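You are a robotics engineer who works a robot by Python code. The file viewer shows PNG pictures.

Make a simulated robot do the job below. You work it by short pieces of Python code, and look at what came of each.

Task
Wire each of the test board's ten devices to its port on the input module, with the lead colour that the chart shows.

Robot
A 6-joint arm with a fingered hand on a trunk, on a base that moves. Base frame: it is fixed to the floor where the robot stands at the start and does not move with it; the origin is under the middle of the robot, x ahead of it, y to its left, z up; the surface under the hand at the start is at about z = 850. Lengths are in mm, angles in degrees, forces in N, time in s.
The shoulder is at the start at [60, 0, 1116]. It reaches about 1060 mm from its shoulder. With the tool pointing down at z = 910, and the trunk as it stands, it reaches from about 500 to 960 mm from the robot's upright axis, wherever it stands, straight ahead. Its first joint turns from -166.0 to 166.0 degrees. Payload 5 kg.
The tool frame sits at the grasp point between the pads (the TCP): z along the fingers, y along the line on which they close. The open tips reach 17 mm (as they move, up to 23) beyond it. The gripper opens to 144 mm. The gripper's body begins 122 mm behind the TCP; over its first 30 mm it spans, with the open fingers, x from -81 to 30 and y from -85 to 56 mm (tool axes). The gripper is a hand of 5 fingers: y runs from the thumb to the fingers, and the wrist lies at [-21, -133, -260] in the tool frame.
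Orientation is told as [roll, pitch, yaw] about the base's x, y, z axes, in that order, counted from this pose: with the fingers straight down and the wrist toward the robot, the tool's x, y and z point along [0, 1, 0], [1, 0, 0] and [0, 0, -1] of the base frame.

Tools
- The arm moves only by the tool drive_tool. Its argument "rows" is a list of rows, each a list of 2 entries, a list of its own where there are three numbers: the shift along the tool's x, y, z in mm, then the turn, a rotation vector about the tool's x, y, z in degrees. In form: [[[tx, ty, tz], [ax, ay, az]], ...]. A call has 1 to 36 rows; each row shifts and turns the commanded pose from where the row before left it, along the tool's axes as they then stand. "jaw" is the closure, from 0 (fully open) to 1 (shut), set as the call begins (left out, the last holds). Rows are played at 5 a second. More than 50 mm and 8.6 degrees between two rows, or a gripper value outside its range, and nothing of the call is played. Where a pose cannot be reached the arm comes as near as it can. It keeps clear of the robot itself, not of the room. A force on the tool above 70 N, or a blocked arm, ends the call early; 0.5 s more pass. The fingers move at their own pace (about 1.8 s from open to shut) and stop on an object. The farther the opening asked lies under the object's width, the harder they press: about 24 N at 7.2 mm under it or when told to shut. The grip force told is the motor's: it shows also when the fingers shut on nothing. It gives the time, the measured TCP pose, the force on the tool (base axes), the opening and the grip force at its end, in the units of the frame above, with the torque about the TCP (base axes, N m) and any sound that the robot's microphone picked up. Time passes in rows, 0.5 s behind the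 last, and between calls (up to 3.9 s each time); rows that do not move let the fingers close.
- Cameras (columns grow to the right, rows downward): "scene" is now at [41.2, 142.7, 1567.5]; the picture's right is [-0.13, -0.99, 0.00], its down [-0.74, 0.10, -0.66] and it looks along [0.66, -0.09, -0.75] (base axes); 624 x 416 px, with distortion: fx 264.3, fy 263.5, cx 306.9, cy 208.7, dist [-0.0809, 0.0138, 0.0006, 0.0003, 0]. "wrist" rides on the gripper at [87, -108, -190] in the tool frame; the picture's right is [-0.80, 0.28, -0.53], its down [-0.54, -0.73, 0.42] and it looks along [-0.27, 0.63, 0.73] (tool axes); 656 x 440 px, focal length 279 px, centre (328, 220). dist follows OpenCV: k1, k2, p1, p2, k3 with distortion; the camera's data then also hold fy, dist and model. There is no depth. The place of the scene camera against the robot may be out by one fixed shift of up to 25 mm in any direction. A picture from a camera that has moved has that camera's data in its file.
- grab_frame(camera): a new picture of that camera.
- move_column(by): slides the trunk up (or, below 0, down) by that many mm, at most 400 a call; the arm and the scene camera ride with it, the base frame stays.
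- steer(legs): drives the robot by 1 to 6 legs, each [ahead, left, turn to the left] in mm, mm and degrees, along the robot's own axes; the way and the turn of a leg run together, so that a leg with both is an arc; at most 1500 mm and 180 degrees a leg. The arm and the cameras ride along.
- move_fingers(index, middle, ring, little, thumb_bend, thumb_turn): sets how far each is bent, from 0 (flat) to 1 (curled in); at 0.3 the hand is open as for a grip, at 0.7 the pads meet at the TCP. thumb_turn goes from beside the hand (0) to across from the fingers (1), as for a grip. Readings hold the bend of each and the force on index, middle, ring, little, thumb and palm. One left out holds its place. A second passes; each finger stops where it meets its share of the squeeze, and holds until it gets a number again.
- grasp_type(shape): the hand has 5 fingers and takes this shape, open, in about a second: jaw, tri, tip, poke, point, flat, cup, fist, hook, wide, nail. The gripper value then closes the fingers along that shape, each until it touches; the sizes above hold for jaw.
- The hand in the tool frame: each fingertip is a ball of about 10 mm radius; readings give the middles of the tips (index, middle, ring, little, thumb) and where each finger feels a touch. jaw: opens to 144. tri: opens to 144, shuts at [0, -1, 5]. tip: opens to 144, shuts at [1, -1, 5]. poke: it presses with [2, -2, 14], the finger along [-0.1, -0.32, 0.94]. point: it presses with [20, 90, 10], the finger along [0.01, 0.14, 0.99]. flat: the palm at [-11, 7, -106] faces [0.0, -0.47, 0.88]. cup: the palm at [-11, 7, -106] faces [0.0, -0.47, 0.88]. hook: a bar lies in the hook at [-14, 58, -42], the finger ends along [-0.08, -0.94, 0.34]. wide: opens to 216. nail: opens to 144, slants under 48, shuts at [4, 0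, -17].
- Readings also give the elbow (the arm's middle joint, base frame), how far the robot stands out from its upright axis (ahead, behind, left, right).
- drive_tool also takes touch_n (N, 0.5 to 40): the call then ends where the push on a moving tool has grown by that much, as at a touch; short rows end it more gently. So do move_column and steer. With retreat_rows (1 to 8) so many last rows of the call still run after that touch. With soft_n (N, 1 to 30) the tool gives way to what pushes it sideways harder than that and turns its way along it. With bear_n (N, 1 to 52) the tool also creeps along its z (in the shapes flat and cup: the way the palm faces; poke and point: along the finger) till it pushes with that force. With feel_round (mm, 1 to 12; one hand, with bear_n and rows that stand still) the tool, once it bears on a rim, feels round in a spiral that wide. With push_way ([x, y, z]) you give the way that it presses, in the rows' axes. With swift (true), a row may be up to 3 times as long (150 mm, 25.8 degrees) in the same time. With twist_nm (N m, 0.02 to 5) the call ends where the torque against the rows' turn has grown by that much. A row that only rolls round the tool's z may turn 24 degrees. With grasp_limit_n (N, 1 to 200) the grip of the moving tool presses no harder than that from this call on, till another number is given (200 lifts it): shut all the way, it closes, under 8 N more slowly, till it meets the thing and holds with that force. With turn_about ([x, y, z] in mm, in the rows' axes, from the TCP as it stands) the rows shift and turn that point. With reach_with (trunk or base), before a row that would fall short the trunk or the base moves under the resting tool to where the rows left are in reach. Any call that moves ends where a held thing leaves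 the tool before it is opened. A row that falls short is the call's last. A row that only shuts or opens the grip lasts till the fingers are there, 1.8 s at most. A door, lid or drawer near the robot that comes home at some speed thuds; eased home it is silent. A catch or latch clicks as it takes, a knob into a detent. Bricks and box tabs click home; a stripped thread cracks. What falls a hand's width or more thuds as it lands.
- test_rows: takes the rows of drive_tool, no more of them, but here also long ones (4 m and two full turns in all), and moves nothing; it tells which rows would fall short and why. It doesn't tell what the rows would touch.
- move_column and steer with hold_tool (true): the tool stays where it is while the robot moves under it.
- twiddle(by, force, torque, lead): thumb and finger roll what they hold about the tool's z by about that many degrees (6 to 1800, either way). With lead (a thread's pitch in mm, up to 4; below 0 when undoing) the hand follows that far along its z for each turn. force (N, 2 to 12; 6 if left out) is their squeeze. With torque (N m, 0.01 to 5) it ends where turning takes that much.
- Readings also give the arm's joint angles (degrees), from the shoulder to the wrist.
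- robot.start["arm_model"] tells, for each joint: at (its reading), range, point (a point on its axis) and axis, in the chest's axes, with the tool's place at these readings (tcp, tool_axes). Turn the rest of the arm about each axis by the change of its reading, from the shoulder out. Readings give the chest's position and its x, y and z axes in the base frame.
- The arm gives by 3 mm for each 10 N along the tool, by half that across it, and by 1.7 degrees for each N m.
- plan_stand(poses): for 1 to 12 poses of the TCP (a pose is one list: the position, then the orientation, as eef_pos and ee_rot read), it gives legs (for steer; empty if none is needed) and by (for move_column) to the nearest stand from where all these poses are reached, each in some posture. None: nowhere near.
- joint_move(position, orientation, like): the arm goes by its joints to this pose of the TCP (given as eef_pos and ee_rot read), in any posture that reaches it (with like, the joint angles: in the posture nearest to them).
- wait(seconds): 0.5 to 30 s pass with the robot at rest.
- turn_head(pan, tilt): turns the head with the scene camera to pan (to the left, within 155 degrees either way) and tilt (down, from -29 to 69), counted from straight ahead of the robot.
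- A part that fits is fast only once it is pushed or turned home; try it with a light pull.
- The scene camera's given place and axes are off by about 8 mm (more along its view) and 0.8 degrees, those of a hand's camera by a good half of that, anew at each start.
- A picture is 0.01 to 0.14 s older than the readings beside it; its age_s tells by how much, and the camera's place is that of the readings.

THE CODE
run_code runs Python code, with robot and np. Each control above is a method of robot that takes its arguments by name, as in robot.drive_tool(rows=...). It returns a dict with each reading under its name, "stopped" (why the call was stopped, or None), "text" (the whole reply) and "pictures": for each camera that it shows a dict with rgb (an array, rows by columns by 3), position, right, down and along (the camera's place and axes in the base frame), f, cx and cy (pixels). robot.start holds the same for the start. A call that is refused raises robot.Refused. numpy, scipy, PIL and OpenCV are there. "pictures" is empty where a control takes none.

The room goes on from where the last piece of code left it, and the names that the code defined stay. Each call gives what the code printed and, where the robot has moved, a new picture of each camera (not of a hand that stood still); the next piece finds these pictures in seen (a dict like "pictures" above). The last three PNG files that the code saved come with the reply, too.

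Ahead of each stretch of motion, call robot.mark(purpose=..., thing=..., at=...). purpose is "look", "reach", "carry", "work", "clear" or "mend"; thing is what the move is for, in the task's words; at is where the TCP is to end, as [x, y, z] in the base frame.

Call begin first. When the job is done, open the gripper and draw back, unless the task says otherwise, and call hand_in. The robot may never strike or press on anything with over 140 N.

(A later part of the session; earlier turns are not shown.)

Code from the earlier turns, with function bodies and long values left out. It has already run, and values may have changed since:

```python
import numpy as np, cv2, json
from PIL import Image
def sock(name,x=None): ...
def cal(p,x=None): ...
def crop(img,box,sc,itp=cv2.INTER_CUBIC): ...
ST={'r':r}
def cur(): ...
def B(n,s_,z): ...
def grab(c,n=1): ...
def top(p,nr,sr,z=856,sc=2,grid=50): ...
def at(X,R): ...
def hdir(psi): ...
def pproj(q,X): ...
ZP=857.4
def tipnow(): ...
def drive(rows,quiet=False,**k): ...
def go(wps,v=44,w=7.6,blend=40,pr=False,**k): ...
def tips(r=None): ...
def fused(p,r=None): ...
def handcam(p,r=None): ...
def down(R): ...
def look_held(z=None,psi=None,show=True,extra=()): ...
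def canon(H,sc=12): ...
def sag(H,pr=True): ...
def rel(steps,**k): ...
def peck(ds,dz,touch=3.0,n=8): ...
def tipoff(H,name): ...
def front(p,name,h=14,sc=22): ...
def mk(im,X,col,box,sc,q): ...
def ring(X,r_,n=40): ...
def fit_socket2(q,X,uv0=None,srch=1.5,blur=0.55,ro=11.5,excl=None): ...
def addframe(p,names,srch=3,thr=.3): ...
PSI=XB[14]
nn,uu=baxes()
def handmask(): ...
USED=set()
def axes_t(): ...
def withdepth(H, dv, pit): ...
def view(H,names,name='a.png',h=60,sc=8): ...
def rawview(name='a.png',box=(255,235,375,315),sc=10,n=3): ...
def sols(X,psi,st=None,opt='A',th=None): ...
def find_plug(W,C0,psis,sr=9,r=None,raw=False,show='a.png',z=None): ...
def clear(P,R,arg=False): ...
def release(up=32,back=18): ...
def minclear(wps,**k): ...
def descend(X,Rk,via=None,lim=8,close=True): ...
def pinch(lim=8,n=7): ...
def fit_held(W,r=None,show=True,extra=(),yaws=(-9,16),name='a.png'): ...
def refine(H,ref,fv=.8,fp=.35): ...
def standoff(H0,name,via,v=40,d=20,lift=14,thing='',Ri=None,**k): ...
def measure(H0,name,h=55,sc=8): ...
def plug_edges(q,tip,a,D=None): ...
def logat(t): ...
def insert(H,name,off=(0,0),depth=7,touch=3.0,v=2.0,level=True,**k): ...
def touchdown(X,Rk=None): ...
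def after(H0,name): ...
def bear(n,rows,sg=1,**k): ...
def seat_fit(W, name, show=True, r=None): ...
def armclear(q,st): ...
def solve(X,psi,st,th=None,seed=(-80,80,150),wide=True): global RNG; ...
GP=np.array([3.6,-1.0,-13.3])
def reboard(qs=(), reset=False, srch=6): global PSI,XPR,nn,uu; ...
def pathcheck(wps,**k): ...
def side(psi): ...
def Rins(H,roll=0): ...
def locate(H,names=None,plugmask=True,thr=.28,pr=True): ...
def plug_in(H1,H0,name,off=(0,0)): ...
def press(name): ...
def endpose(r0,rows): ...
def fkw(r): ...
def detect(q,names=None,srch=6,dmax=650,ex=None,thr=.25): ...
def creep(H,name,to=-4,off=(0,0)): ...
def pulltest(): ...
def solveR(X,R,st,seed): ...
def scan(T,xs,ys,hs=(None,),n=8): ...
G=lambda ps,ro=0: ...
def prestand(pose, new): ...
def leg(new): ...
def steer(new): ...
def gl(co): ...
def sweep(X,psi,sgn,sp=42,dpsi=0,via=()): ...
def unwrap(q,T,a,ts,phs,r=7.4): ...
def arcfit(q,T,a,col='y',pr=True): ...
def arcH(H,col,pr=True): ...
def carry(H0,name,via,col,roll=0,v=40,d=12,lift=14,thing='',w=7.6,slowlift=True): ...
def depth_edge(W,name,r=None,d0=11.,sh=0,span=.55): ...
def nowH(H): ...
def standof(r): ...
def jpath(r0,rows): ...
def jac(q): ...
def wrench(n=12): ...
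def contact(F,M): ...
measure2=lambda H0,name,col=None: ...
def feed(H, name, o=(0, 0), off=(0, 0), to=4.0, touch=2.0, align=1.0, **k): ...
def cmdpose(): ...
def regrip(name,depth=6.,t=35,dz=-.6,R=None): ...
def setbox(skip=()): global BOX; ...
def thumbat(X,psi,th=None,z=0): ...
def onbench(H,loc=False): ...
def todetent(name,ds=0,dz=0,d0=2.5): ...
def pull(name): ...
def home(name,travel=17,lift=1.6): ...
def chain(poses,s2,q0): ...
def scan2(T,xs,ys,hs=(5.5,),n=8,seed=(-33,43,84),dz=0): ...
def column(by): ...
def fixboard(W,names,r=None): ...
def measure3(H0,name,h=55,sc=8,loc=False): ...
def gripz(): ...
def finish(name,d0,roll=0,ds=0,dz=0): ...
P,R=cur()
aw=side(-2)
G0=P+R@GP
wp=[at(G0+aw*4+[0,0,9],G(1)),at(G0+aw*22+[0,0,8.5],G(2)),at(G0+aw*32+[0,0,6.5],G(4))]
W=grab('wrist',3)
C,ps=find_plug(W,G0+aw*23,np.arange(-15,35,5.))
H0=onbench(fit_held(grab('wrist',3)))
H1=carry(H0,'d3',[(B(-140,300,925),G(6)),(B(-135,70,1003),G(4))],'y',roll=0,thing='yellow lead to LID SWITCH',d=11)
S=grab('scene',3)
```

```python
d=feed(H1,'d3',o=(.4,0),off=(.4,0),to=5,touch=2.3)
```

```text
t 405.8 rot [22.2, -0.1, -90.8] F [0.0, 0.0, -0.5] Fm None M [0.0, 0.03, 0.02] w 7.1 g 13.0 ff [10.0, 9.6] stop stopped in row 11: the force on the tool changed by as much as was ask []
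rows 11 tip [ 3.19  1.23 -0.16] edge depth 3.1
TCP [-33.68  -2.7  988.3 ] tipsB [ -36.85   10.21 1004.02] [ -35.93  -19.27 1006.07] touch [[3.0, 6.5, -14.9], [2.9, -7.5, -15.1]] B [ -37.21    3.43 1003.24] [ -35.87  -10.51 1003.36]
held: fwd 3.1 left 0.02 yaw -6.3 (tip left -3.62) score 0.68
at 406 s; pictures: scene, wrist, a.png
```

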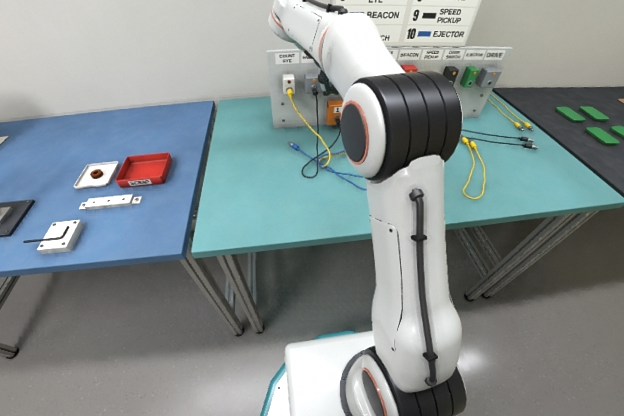

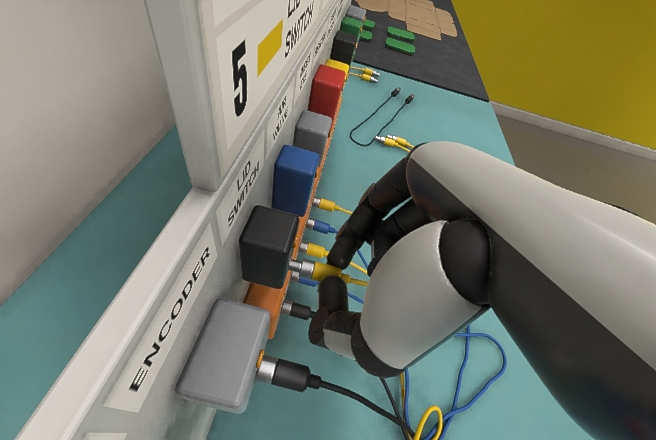

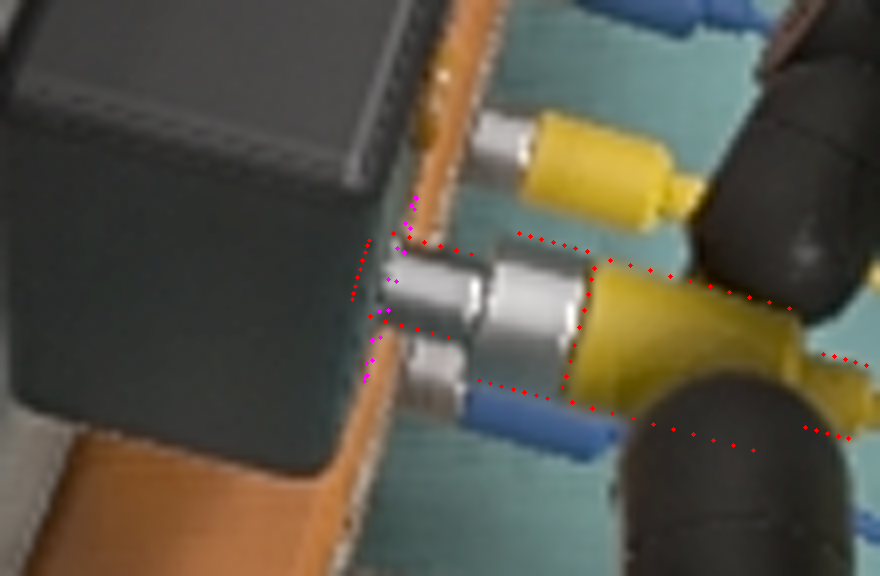

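```python
print(finish('d3',d,roll=0,ds=-.4))
```

```text
t 407.5 rot [22.2, -0.1, -90.8] F [-2.6, -1.9, 0.0] Fm None M [-0.01, -0.02, 0.01] w 5.5 g 17.4 ff [15.9, 15.2] stop stopped in row 5: the force on the tool changed by as much as was aske []
TCP [-29.49  -3.41 988.  ] tipsB [ -31.66    8.7  1003.87] [ -31.75  -19.98 1005.77] touch [[4.6, 6.0, -14.1], [4.8, -7.4, -13.2]] B [ -31.2     2.41 1002.8 ] [ -29.23  -10.85 1002.02]
edge depth 7.9
shift [ 1.82 -0.03 -1.78]
GP off [-29.57   1.35  -0.95]
depth 7.1
t 411.4 rot [22.1, 0.2, -87.6] F [-0.7, -1.1, -0.2] Fm [-0.26, -0.24, 0.06] M [-0.02, -0.07, -0.03] w 7.7 g 23.9 ff [19.2, 18.5] stop  []
TCP [-27.75  -2.74 986.2 ] tipsB [ -29.36   10.85 1002.73] [ -31.1   -18.07 1004.97] touch [[4.4, 6.7, -15.2], [2.4, -7.4, -15.0]] B [ -29.74    3.92 1001.92] [ -30.78  -10.26 1001.03]
t 413.4 rot [22.3, 0.3, -87.9] F [-17.5, -1.3, -0.2] Fm [-17.71, -1.9, -0.37] M [0.03, -0.25, -0.1] w 7.1 g 23.6 ff [22.3, 19.9] stop  [('heard', 'snap')]
TCP [-16.4   -3.79 989.  ] tipsB [ -18.14    9.82 1005.5 ] [ -24.09  -19.56 1006.31] touch [[3.1, 4.9, -11.9], [-1.4, -7.1, -14.1]] B [ -18.33    1.08 1001.16] [ -22.63  -11.19 1001.55]
edge depth 13.1
seat: depth 4.5 nose-left -12.1 shift 3.8 score 0.56
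t 414.7 rot [22.2, 0.1, -87.3] F [8.3, 1.2, -0.5] Fm [8.17, 0.96, 0.0] M [0.01, 0.12, 0.03] w 6.0 g 23.5 ff [20.9, 19.1] stop  []
pull 8.4 N, edge depth 11.7
seat: depth 2.3 nose-left -12.6 shift 3.2 score 0.56
True
at 415 s; pictures: scene, wrist, a.png
```

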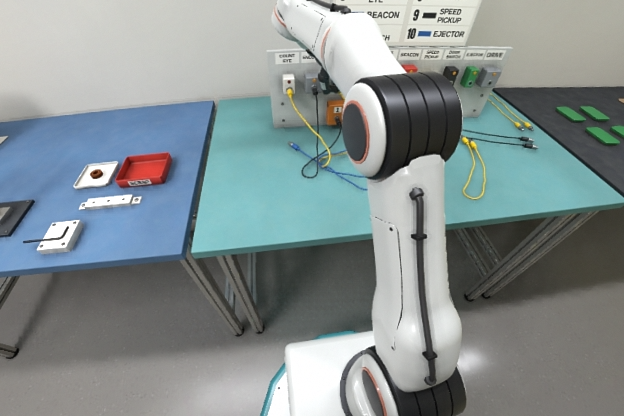

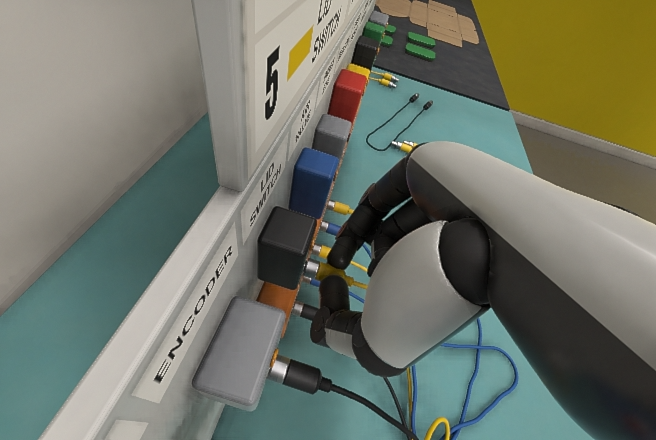

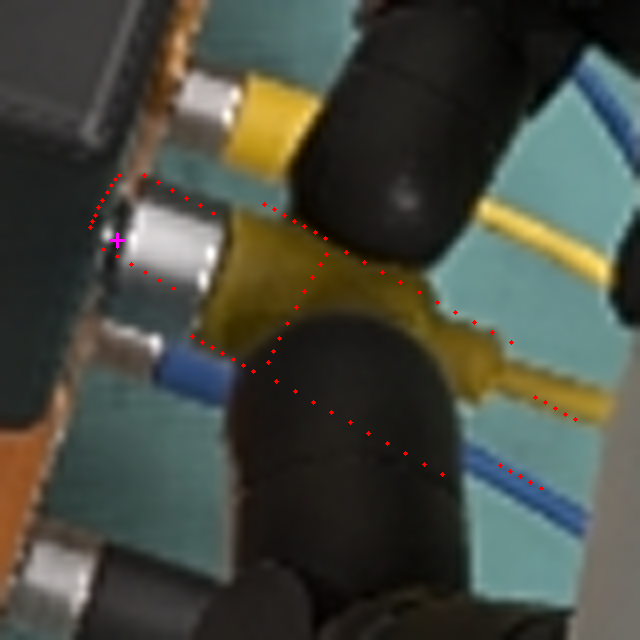

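```python
def finish(name,d0,roll=0,ds=0,dz=0):
    d=todetent(name,ds=ds,dz=dz,d0=d0)
    if d<4.3: print('NOT IN');return False
    tr=22.5-d
    if gripz()>-12.0:
        if not regrip(name,depth=d,t=36.5,R=G(PSI-3,roll)): return False
    else: tr-=max(0,-np.array(ST['r']['force'])@nn)*.45
    if not home(name,travel=tr): print('NO SNAP');return False
    f,d=pull(name)
    if d>10.3: USED.add(name);return True
def pull(name):
    r=ST['r'];f=-np.array(r.get('mean force') or r['force'])@nn;b=(f+4)*.43
    r=rel([(-b*.45,0,0),(-b*.35,0,0),(-b*.2,0,0),(0,0,0),(0,0,0),(0,0,0)]);W=grab('wrist',2);d=depth_edge(W,name);f=np.array(r['force'])@nn;print('pull %.1f N, edge depth'%f,d)
    c=np.round(pproj(cal(handcam(W)[0]),sock(name)-nn*15)[0]).astype(int);Image.fromarray(crop(W['rgb'],(c[0]-45,c[1]-35,c[0]+55,c[1]+35),7)).save('a.png');return f,d
S=grab('scene',5);C,ps=find_plug(S,B(-90,-147,ZP),np.arange(25,60,5.))
Image.fromarray(crop(S['rgb'],(270,70,370,190),8)).save('b.png')
setbox(['d3']);P,R=cur();Rk=G(ps-3)
wv=[at(B(-160,-70,1065),G(15)),at(B(-175,-240,1020),G(ps-8)),at(C+side(ps)*105+[0,0,40],Rk),at(C+side(ps)*50+[0,0,21],Rk),at(C+[0,0,20],Rk)]
print(pathcheck([(P+[0,0,32*.55]-nn*18*.25,R),(P+[0,0,32]-nn*18,R)]+wv,blend=30))
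```

```text
plug [ -93.33 -145.8   857.4 ] psi 36.9 score 0.68
n 14 end q [-18.0, 13.0, 103.0, -62.0, 54.0, 101.0] max err 0.0001 min sv 0.25 max dq 8.4 qmin [-32.0, 2.0, 63.0, -70.0, 54.0, 84.0] qmax [-9.0, 27.0, 104.0, -62.0, 96.0, 105.0]
clear [21, 43, 64, 98, 108, 106, 103, 99, 90, 76, 77, 63, 50, 38]
20.653910021123774
at 415 s; pictures: a.png, b.png
```

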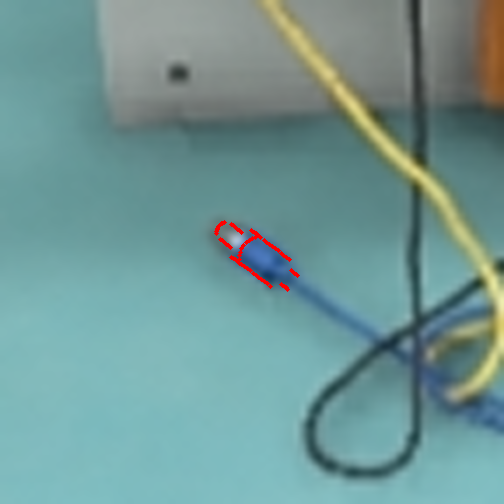

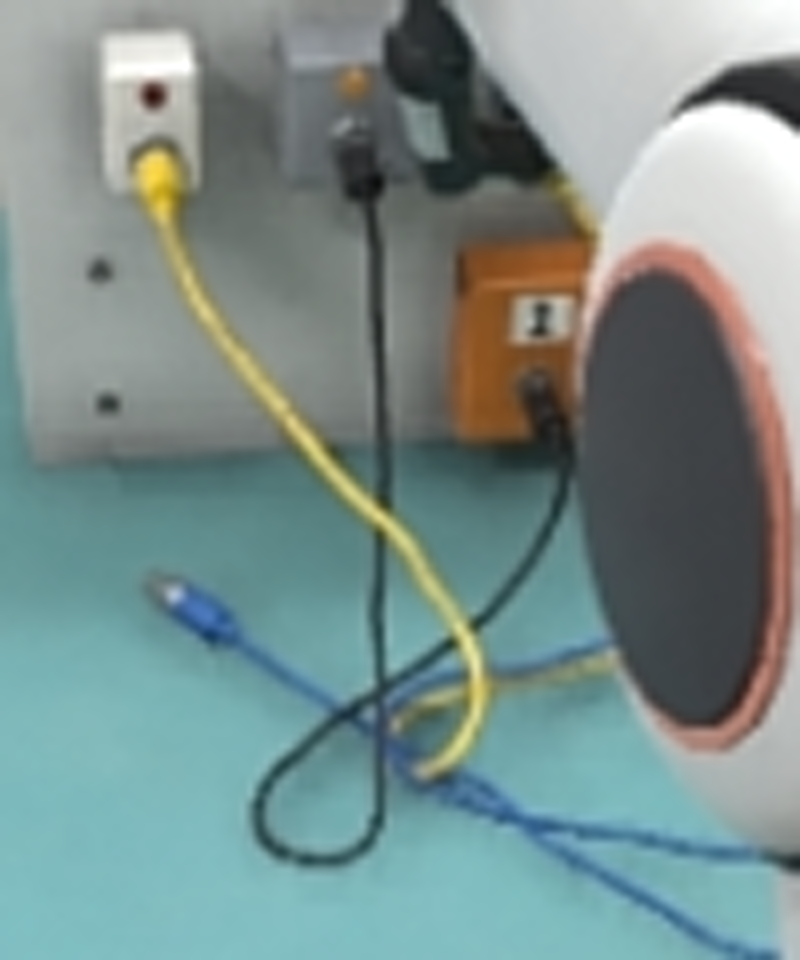

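```python
w0=release();setbox()
robot.mark(purpose='reach',thing='free end of port 2\'s blue lead',at=at(C,Rk)[0].tolist())
wv[3]=at(C+side(ps)*55+[0,0,21],Rk)
r=go(w0+wv[:4],blend=30)
W=grab('wrist',2);C,ps=find_plug(W,C,np.arange(25,55,5.),sr=7);tips()
```

```text
t 420.7 rot [22.0, 0.3, -55.7] F [-1.0, 0.0, 0.0] Fm None M [-0.01, -0.01, 0.0] w 26.6 g 0.0 ff [0.0, 0.0] stop  []
plug [ -91.23 -147.74  857.4 ] psi 38.3 score 0.55
TCP [-126.4  -193.72  864.  ] tipsB [-116.69 -171.68  880.15] [-141.99 -212.65  881.62] touch [] B
at 421 s; pictures: scene, wrist, a.png
```

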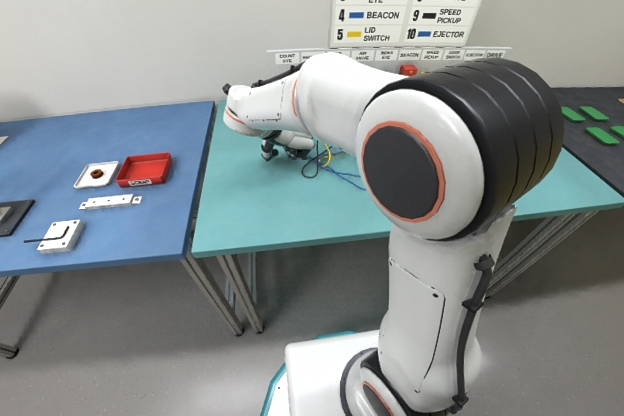

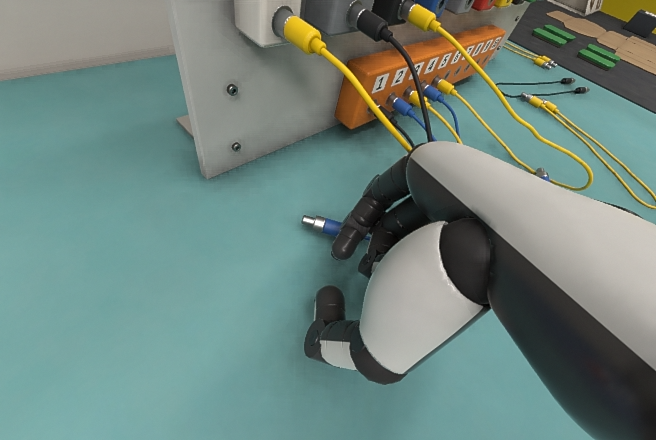

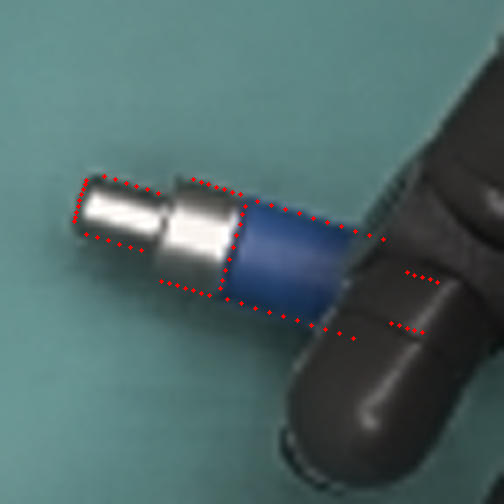

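```python
Rk=G(ps-3)
descend(C,Rk,via=[at(C+side(ps)*3+[0,0,21],Rk)],close=False)
W=grab('wrist',1);C2,ps2=find_plug(W,C,np.arange(25,55,5.),sr=5,show=None);P,R=cur();e=C2-(P+R@GP);print('off',e@hdir(ps),e@side(ps))
assert abs(e@side(ps))<5.5
r=pinch(13,7);H0=onbench(fit_held(grab('wrist',3)))
```

```text
t 424.3 rot [21.8, -0.4, -55.1] F [-0.1, 1.4, 1.5] Fm None M [-0.01, 0.01, 0.0] w 25.6 g 0.1 ff [0.8, 0.7] stop stopped in row 6: the force on the tool changed by as much as was aske []
TCP [ -88.82 -148.    845.1 ] tipsB [ -79.91 -126.05  861.27] [-104.75 -167.28  863.11] touch [[-3.4, 16.6, -6.8], [-3.3, -15.5, -7.0]] B [ -85.6  -130.79  850.27] [-101.4  -158.73  850.27]
plug [ -88.51 -147.39  857.4 ] psi 41.8 score 0.66
off 1.4535226750668406 -1.8682349381848267
t 428.9 rot [21.8, -0.4, -55.1] F [-1.0, 0.5, 3.3] Fm [-0.65, 0.19, 2.94] M [-0.02, -0.01, -0.01] w 7.8 g 13.1 ff [11.6, 13.8] stop  []
TCP [ -88.49 -148.27  843.8 ] tipsB [ -83.9  -137.56  860.82] [ -99.  -161.9  863.5] touch [[3.6, 4.7, -14.4], [3.8, -9.6, -15.5]] B [ -87.97 -143.28  858.54] [ -95.21 -155.62  859.54]
held: fwd 1.1 left 1.53 yaw 5.2 (tip left 4.51) score 0.51
on bench: dv -0.24 pit 0.24
at 429 s; pictures: scene, wrist, a.png
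```

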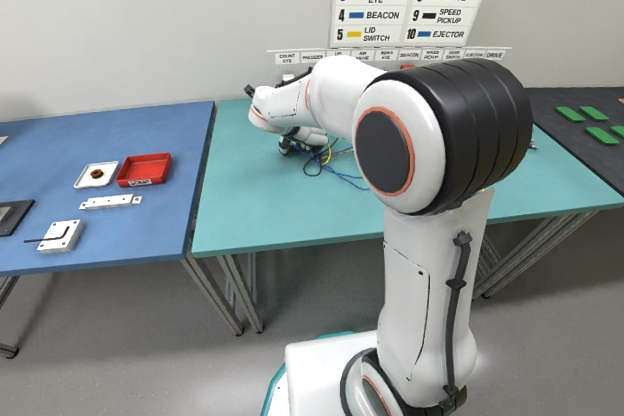

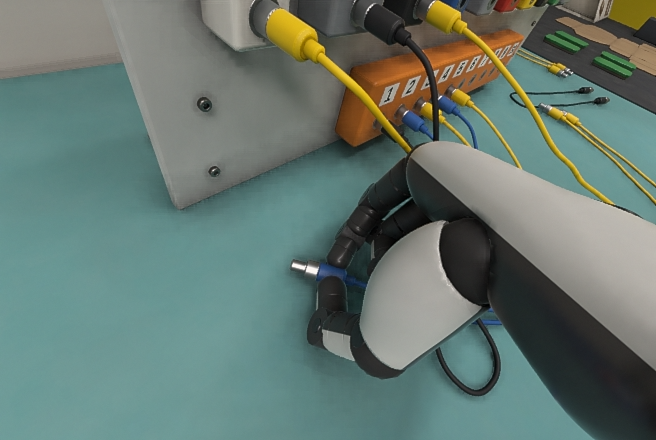

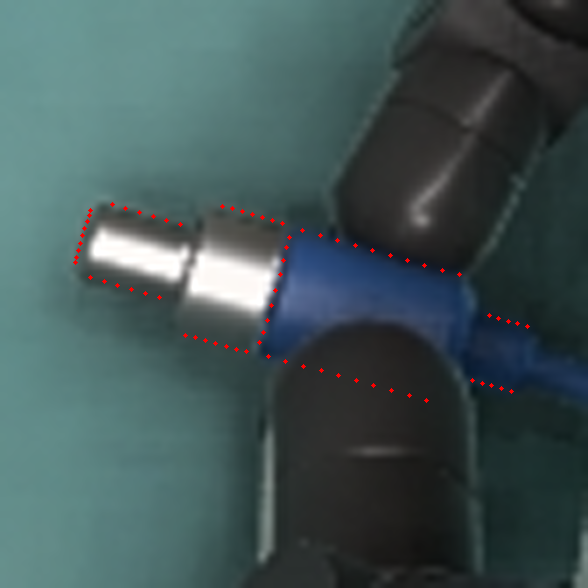

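```python
H1=carry(H0,'d4',[(B(-140,-180,895),G(36)),(B(-205,-130,950),G(24)),(B(-195,-10,1010),G(8))],'b',roll=0,thing='blue lead to AIR VALVE',d=11,v=34)
print({n:depth_edge(H1['W'],n) for n in('d3','p3','p4','p5')});[seat_fit(H1['W'],n,show=False) for n in('d3','p5')]
S=grab('scene',3);Image.fromarray(top(S,(-460,60),(-300,560),sc=1.5)).save('c.png')
```

```text
n 20 end q [-2.0, 24.0, 70.0, -67.0, 88.0, 87.0] max err 0.0001 min sv 0.28 max dq 7.4 qmin [-23.0, -9.0, 70.0, -67.0, 53.0, 87.0] qmax [-2.0, 24.0, 117.0, -63.0, 88.0, 103.0]
clearance 11.1
t 433.3 rot [21.9, 0.4, -89.6] F [0.3, 0.2, -0.1] Fm None M [0.0, 0.02, -0.01] w 5.4 g 6.0 ff [6.1, 5.9] stop  []
TCP [-42.74  73.39 986.7 ] tipsB [ -45.14   85.43 1002.56] [ -45.     56.15 1005.25] touch [[3.5, 5.2, -12.9], [3.4, -9.2, -13.7]] B [-44.76  78.52 999.94] [ -43.9    64.15 1000.74]
held: fwd 1.3 left 2.87 yaw 5.3 (tip left 5.94) score 0.55
dv -2.11 pit 0.13 tip [-9.82  1.32 -1.92] w 5.4
reading-aim [ 0.95  1.97 -0.17]
{'d3': np.float64(10.6), 'p3': np.float64(11.4), 'p4': np.float64(11.7), 'p5': np.float64(11.3)}
seat: depth 11.0 nose-left -0.4 shift 1.2 score 0.68
seat: depth 10.8 nose-left -0.7 shift 1.8 score 0.66
at 433 s; pictures: scene, wrist, a.png, c.png
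```

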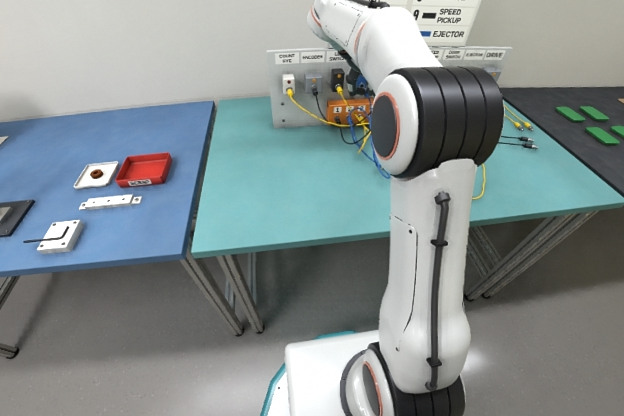

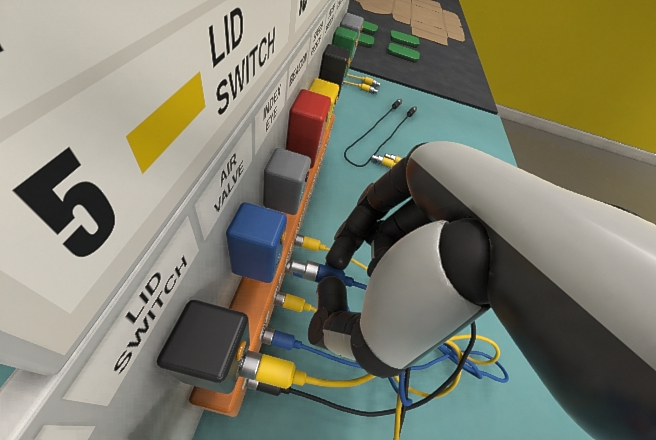

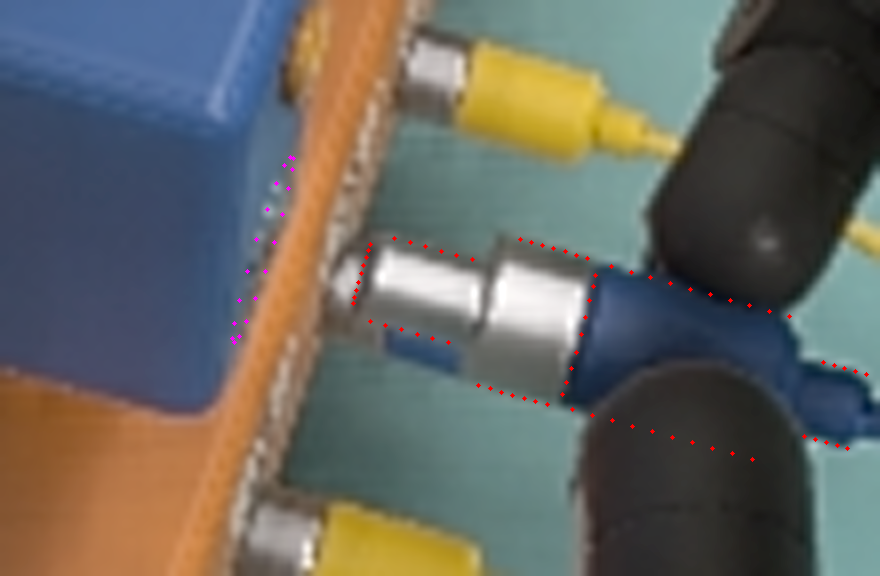

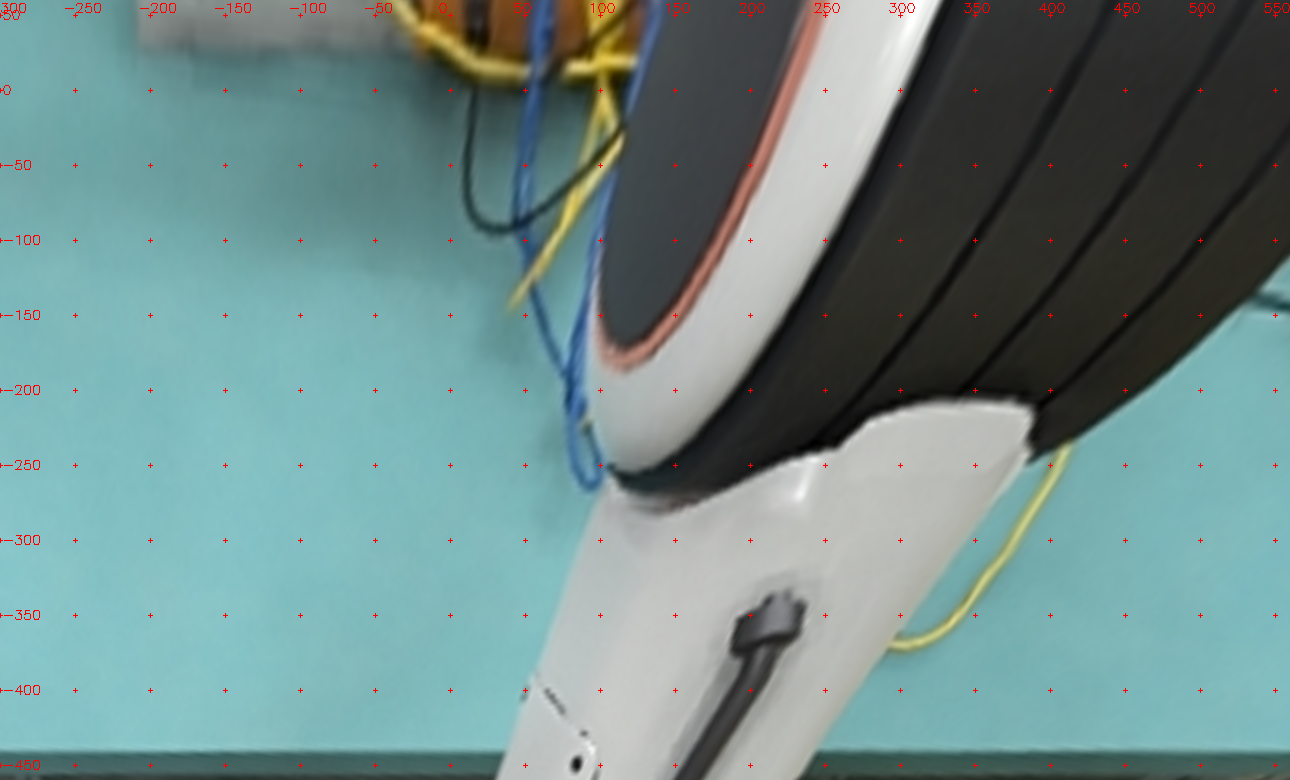

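```python
d=feed(H1,'d4',o=(1.0,.9),off=(.9,0),to=5,touch=2.3)
```

```text
t 435.9 rot [21.9, 0.5, -90.1] F [-0.4, 1.1, -0.1] Fm None M [0.01, -0.02, 0.05] w 5.5 g 7.9 ff [6.7, 7.5] stop stopped in row 10: the force on the tool changed by as much as was ask []
rows 10 tip [ 2.52  0.52 -0.72] edge depth 2.1
TCP [-31.44  72.84 988.2 ] tipsB [ -33.95   84.9  1004.04] [ -33.55   55.62 1006.78] touch [[1.2, 5.2, -8.8], [3.0, -8.3, -8.9]] B [-34.1   77.89 996.77] [-31.19  64.61 997.65]
held: fwd 1.1 left -1.22 yaw -13.9 (tip left -9.13) score 0.56
at 436 s; pictures: scene, wrist, a.png
```

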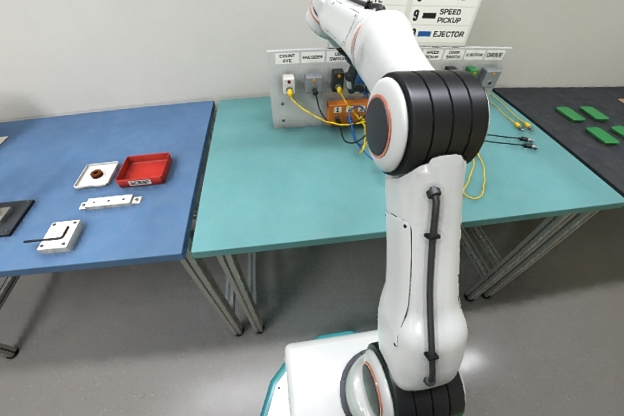

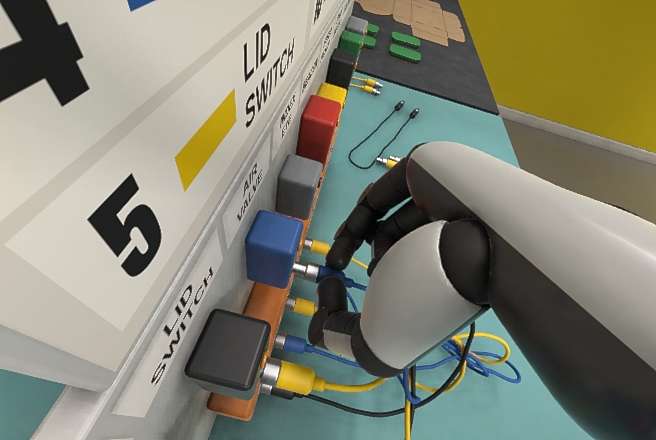

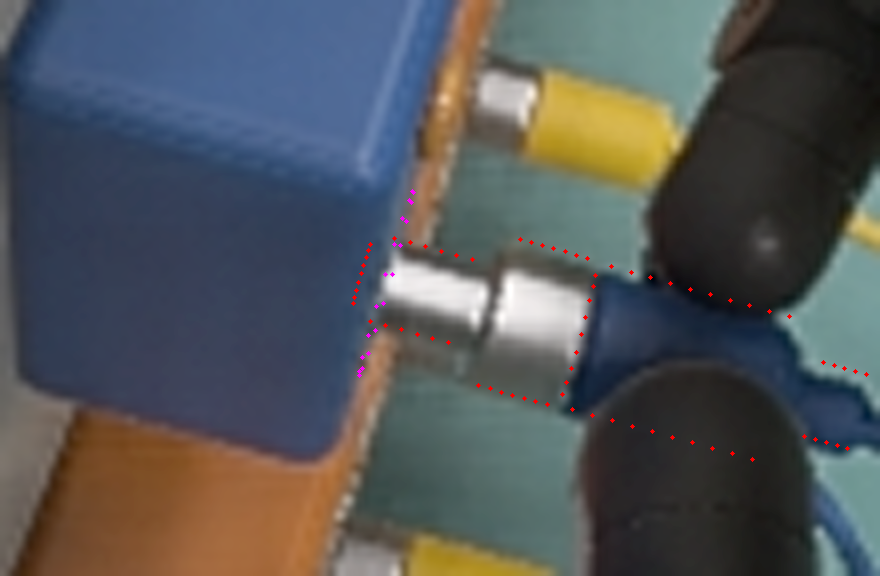

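```python
print(finish('d4',d+.5,roll=0,ds=-.3))
```

```text
t 437.8 rot [21.9, 0.5, -90.1] F [-3.7, 0.2, 0.3] Fm None M [0.03, -0.06, 0.01] w 5.3 g 18.2 ff [16.0, 15.5] stop stopped in row 5: the force on the tool changed by as much as was aske []
TCP [-25.78  71.37 988.6 ] tipsB [ -26.81   82.86 1004.69] [ -27.99   55.24 1006.63] touch [[2.0, 5.8, -10.0], [2.9, -9.3, -9.7]] B [-28.2   77.05 998.57] [-25.82  62.11 998.76]
edge depth 5.7
shift [-4.2  -1.41 -2.22]
GP off [-29.86  -0.34  -2.42]
depth 5.9
t 441.8 rot [21.5, 0.0, -87.8] F [1.6, 0.0, -0.1] Fm [0.26, -0.01, 0.1] M [-0.02, -0.01, -0.03] w 8.7 g 10.8 ff [9.3, 8.3] stop  []
TCP [-29.88  71.18 985.3 ] tipsB [ -31.69   84.   1002.28] [ -32.49   54.61 1003.26] touch [[4.0, 5.5, -15.0], [2.3, -7.7, -15.1]] B [ -31.95   76.57 1000.72] [ -32.84   63.3  1000.19]
t 444.1 rot [21.8, 0.1, -87.9] F [-14.3, 0.0, -0.3] Fm [-13.65, -0.53, -0.39] M [0.01, -0.15, 0.06] w 7.9 g 23.7 ff [20.3, 21.2] stop  [('heard', 'snap')]
TCP [-19.12  71.09 989.2 ] tipsB [ -21.04   83.93 1006.15] [ -24.25   55.7  1007.72] touch [[1.1, 5.6, -11.2], [1.9, -8.1, -12.3]] B [ -22.57   76.52 1000.  ] [ -21.46   62.86 1001.34]
edge depth 12.1
seat: depth 11.9 nose-left -0.1 shift 0.7 score 0.41
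t 445.3 rot [21.8, -0.1, -87.5] F [2.1, 2.2, 0.7] Fm [1.22, 1.63, 1.49] M [-0.06, 0.04, 0.04] w 7.0 g 23.8 ff [20.8, 22.5] stop  []
pull 2.3 N, edge depth 12.2
True
at 445 s; pictures: scene, wrist, a.png
```

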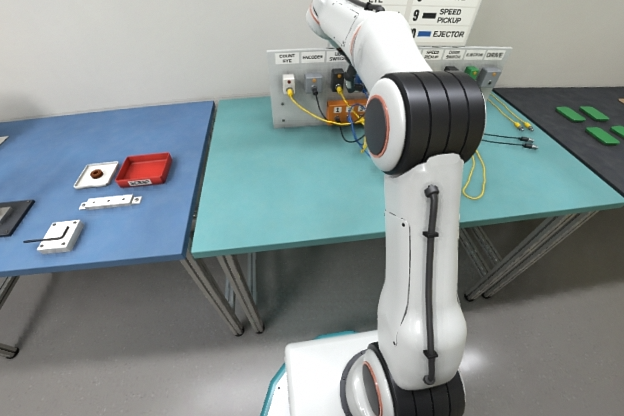

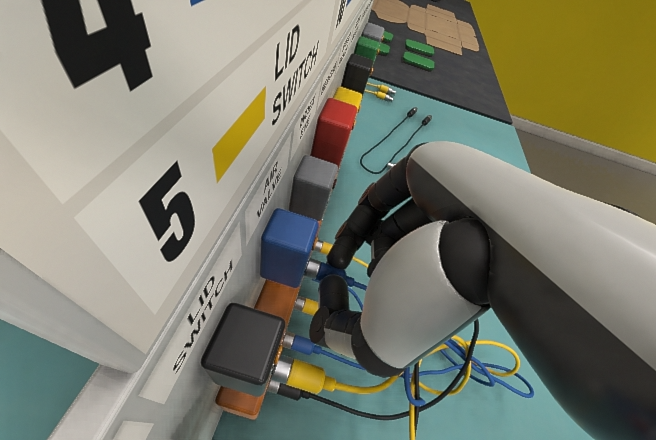

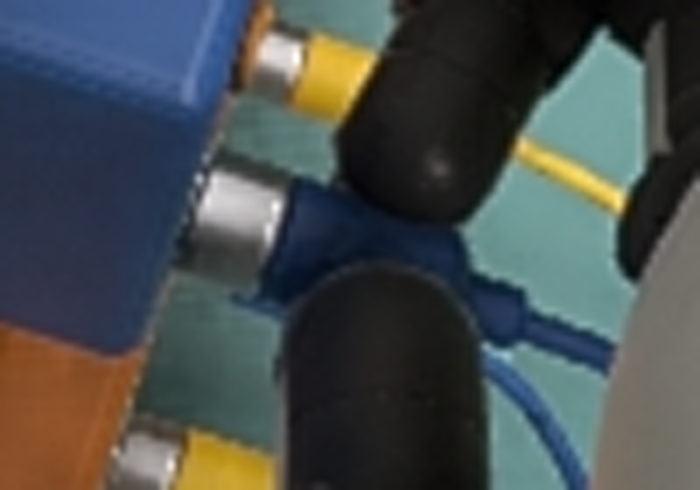

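```python
r=rel([(-1,0,0),(-.6,0,0),(0,0,0),(0,0,0)]);W=grab('wrist',2);d=depth_edge(W,'d4');print(d);assert d>10.3
def pull(name):
    r=ST['r'];f=-np.array(r.get('mean force') or r['force'])@nn;b=(f+5)*.44
    r=rel([(-b*.45,0,0),(-b*.35,0,0),(-b*.2,0,0),(0,0,0),(0,0,0),(0,0,0)]);W=grab('wrist',2);d=depth_edge(W,name);f=np.array(r['force'])@nn;print('pull %.1f N, edge depth'%f,d)
    c=np.round(pproj(cal(handcam(W)[0]),sock(name)-nn*15)[0]).astype(int);Image.fromarray(crop(W['rgb'],(c[0]-45,c[1]-35,c[0]+55,c[1]+35),7)).save('a.png');return f,d
def leave(name,wv,thing,purpose='reach',blend=30):
    setbox([name]);P,R=cur();c=pathcheck([(P+[0,0,32*.55]-nn*18*.25,R),(P+[0,0,32]-nn*18,R)]+wv,blend=blend);assert c>3
    w0=release();setbox();robot.mark(purpose=purpose,thing=thing,at=wv[-1][0].tolist());return go(w0+wv,blend=blend)
leave('d4',[at(B(-120,220,1030),G(0)),at(B(-152,420,ZP+75),G(-10)),at(B(-152,428,ZP+45),G(-12))],'yellow lead for port 6')
W=grab('wrist',3);S=grab('scene',4)
Image.fromarray(top(handcam(W)[0],(-260,-40),(330,560),sc=4.5,grid=25)).save('b.png')
Image.fromarray(crop(S['rgb'],(260,55,460,205),6)).save('c.png')
```

```text
t 446.3 rot [21.7, -0.1, -87.4] F [5.3, 2.1, 2.1] Fm [6.32, 3.02, 2.95] M [-0.05, 0.12, 0.11] w 6.8 g 23.9 ff [20.7, 22.8] stop  []
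12.1
n 12 end q [32.0, 28.0, 78.0, -57.0, 60.0, 88.0] max err 0.0 min sv 0.26 max dq 4.9 qmin [-2.0, 14.0, 65.0, -67.0, 60.0, 79.0] qmax [32.0, 28.0, 82.0, -56.0, 89.0, 88.0]
clear [20, 44, 63, 82, 100, 111, 116, 120, 124, 121, 108, 99]
t 452.3 rot [22.1, -0.1, -102.0] F [0.3, 0.5, 1.1] Fm None M [0.04, 0.02, -0.02] w 26.7 g 0.2 ff [0.0, 0.0] stop  []
at 452 s; pictures: scene, wrist, b.png, c.png
```

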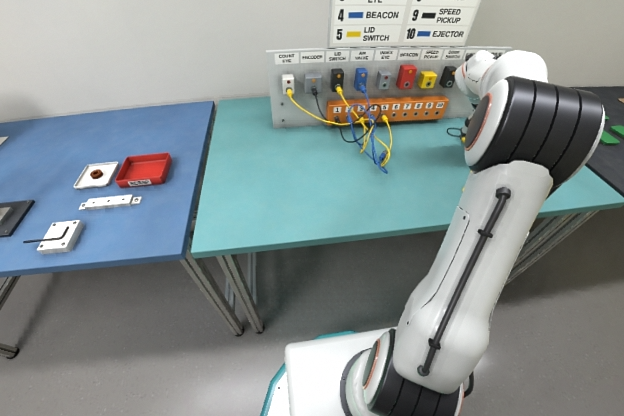

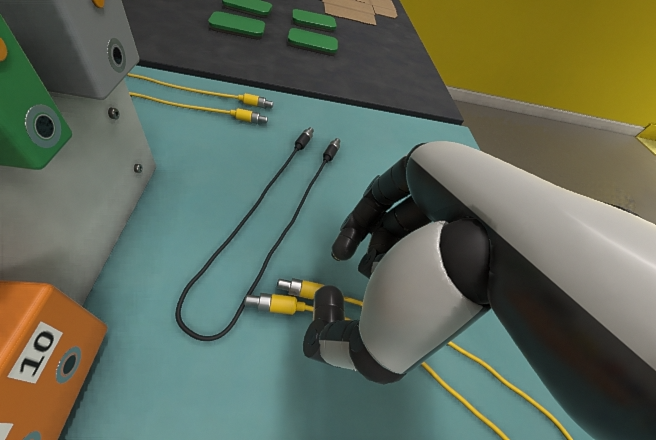

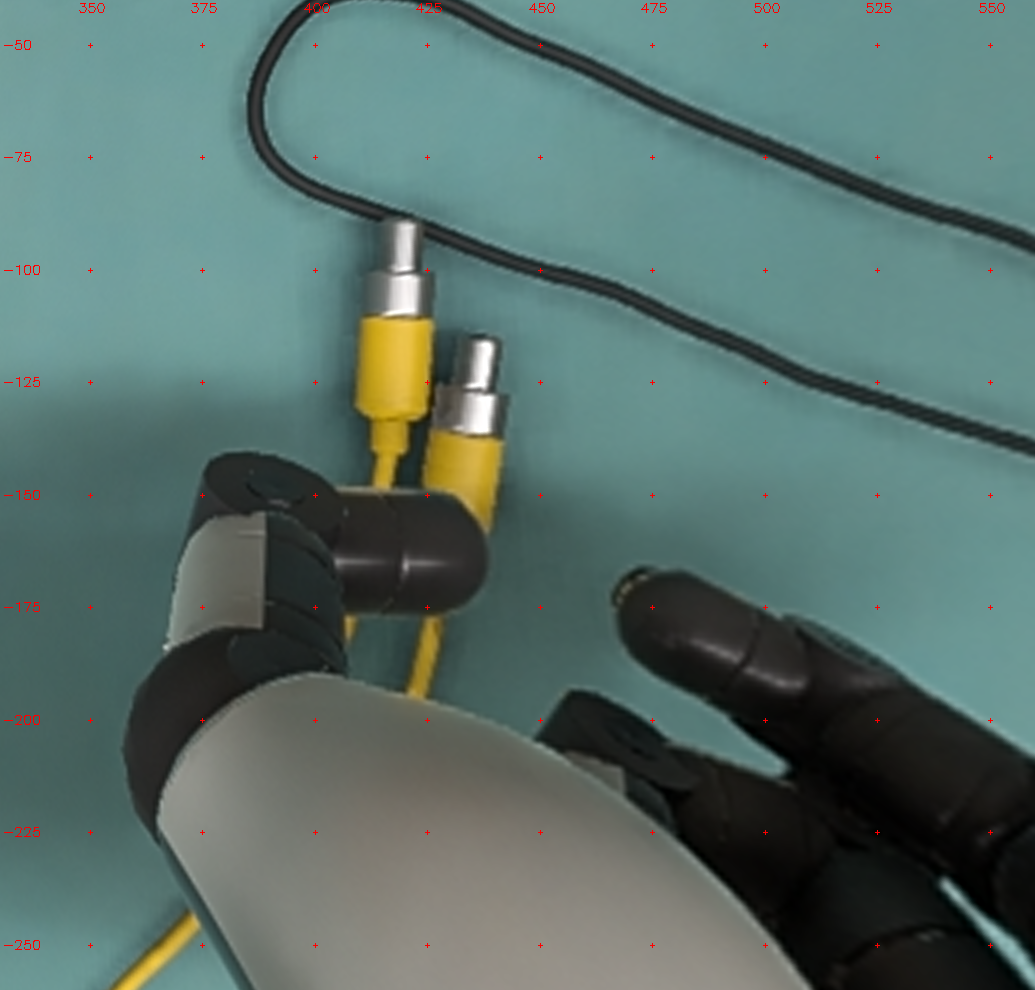

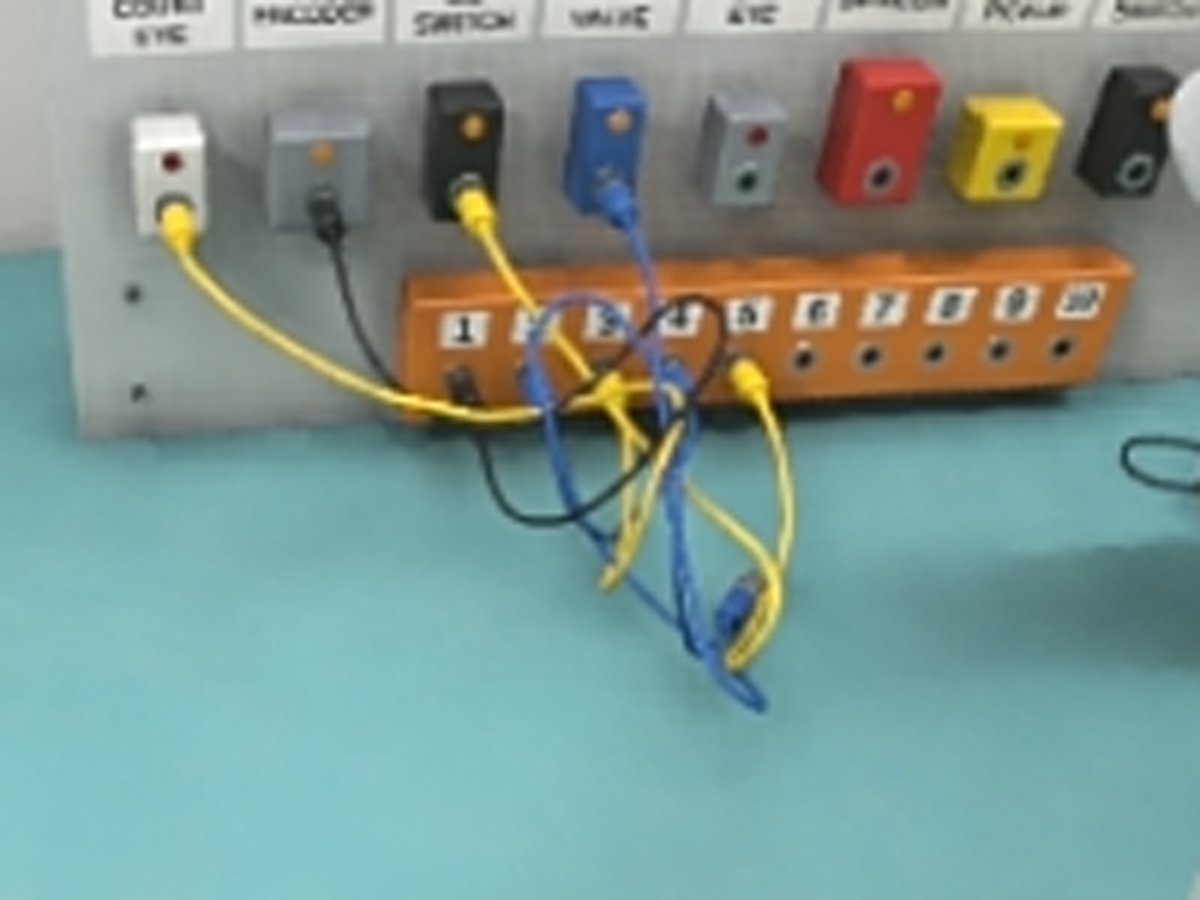

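```python
C,ps=find_plug(W,B(-147.5,432.5,ZP),np.arange(-9,4,3.),sr=3);ps=-3.5
aw=-side(ps);h=hdir(ps);X=B(-147.5,432.3,ZP)-h*8;Rk=G(ps-1)
wp=[at(X+aw*5+[0,0,22],Rk),at(X+aw*5.5+[0,0,11],Rk),at(X+aw*16+[0,0,9.5],Rk),at(X+aw*34+h*0+[0,0,6],G(ps-10)),at(X+aw*50-h*1+[0,0,4.5],G(ps-20))]
robot.mark(purpose='reach',thing='yellow lead for port 6',at=wp[-1][0].tolist())
r=go(wp,v=12,blend=4,touch_n=6);tips()
W=grab('wrist',3);C,ps=find_plug(W,X+aw*42+h*2,np.arange(-45,5,5.),sr=11)
```

```text
plug [-146.74  431.77  857.4 ] psi -0.7 score 0.83
t 455.9 rot [22.3, 0.3, -113.7] F [0.0, -0.1, 0.2] Fm None M [0.02, 0.05, 0.02] w 26.7 g 0.1 ff [0.0, 0.1] stop  []
TCP [-161.33  482.18  851.4 ] tipsB [-175.15  500.68  866.98] [-152.51  457.9   868.88] touch [] B
plug [-158.44  474.06  857.4 ] psi -23.4 score 0.86
at 456 s; pictures: scene, wrist, a.png
```

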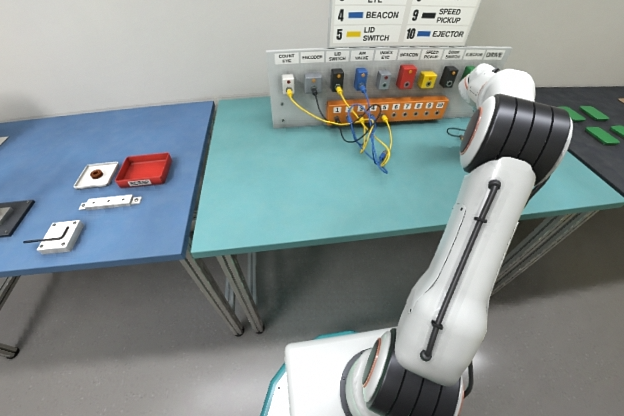

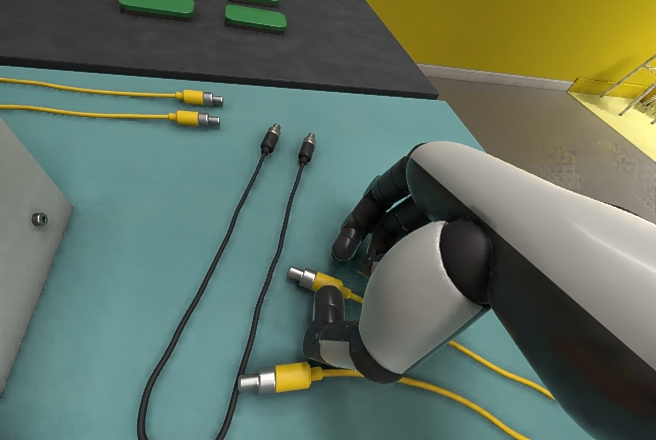

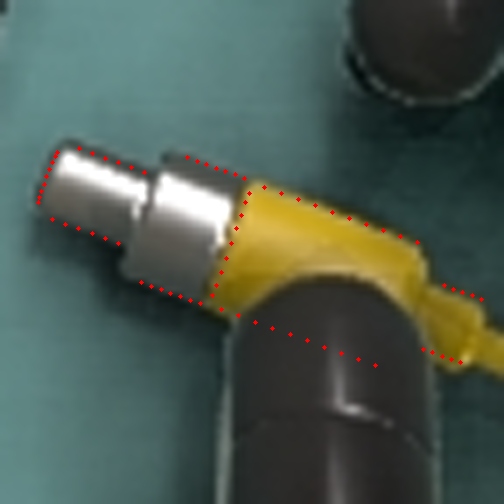

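```python
touchdown(C-side(ps)*5.8,G(ps-5));r=pinch(13,7)
H0=onbench(fit_held(grab('wrist',3)))
```

```text
t 458.0 rot [21.9, -0.4, -118.2] F [0.7, 1.1, 2.5] Fm None M [0.02, 0.02, -0.01] w 26.3 g 0.1 ff [0.1, 2.4] stop stopped in row 6: the force on the tool changed by as much as was aske []
TCP [-162.    479.71  845.4 ] tipsB [-177.03  496.96  861.28] [-152.35  457.28  863.31] touch [[-2.2, -17.1, -7.5]] B [-156.55  462.75  851.42]
t 460.4 rot [21.9, -0.4, -118.2] F [0.6, -0.5, 3.5] Fm [0.04, -0.32, 2.75] M [0.02, -0.01, 0.02] w 8.2 g 13.1 ff [11.0, 12.7] stop  []
TCP [-161.01  480.9   843.9 ] tipsB [-169.23  490.56  860.09] [-153.82  465.25  861.14] touch [[4.7, 5.0, -14.9], [2.5, -10.0, -14.0]] B [-164.71  484.32  859.51] [-157.84  470.89  857.75]
held: fwd 0.9 left 0.65 yaw 5.8 (tip left 3.96) score 0.71
on bench: dv -0.77 pit 0.08
at 460 s; pictures: scene, wrist, a.png
```

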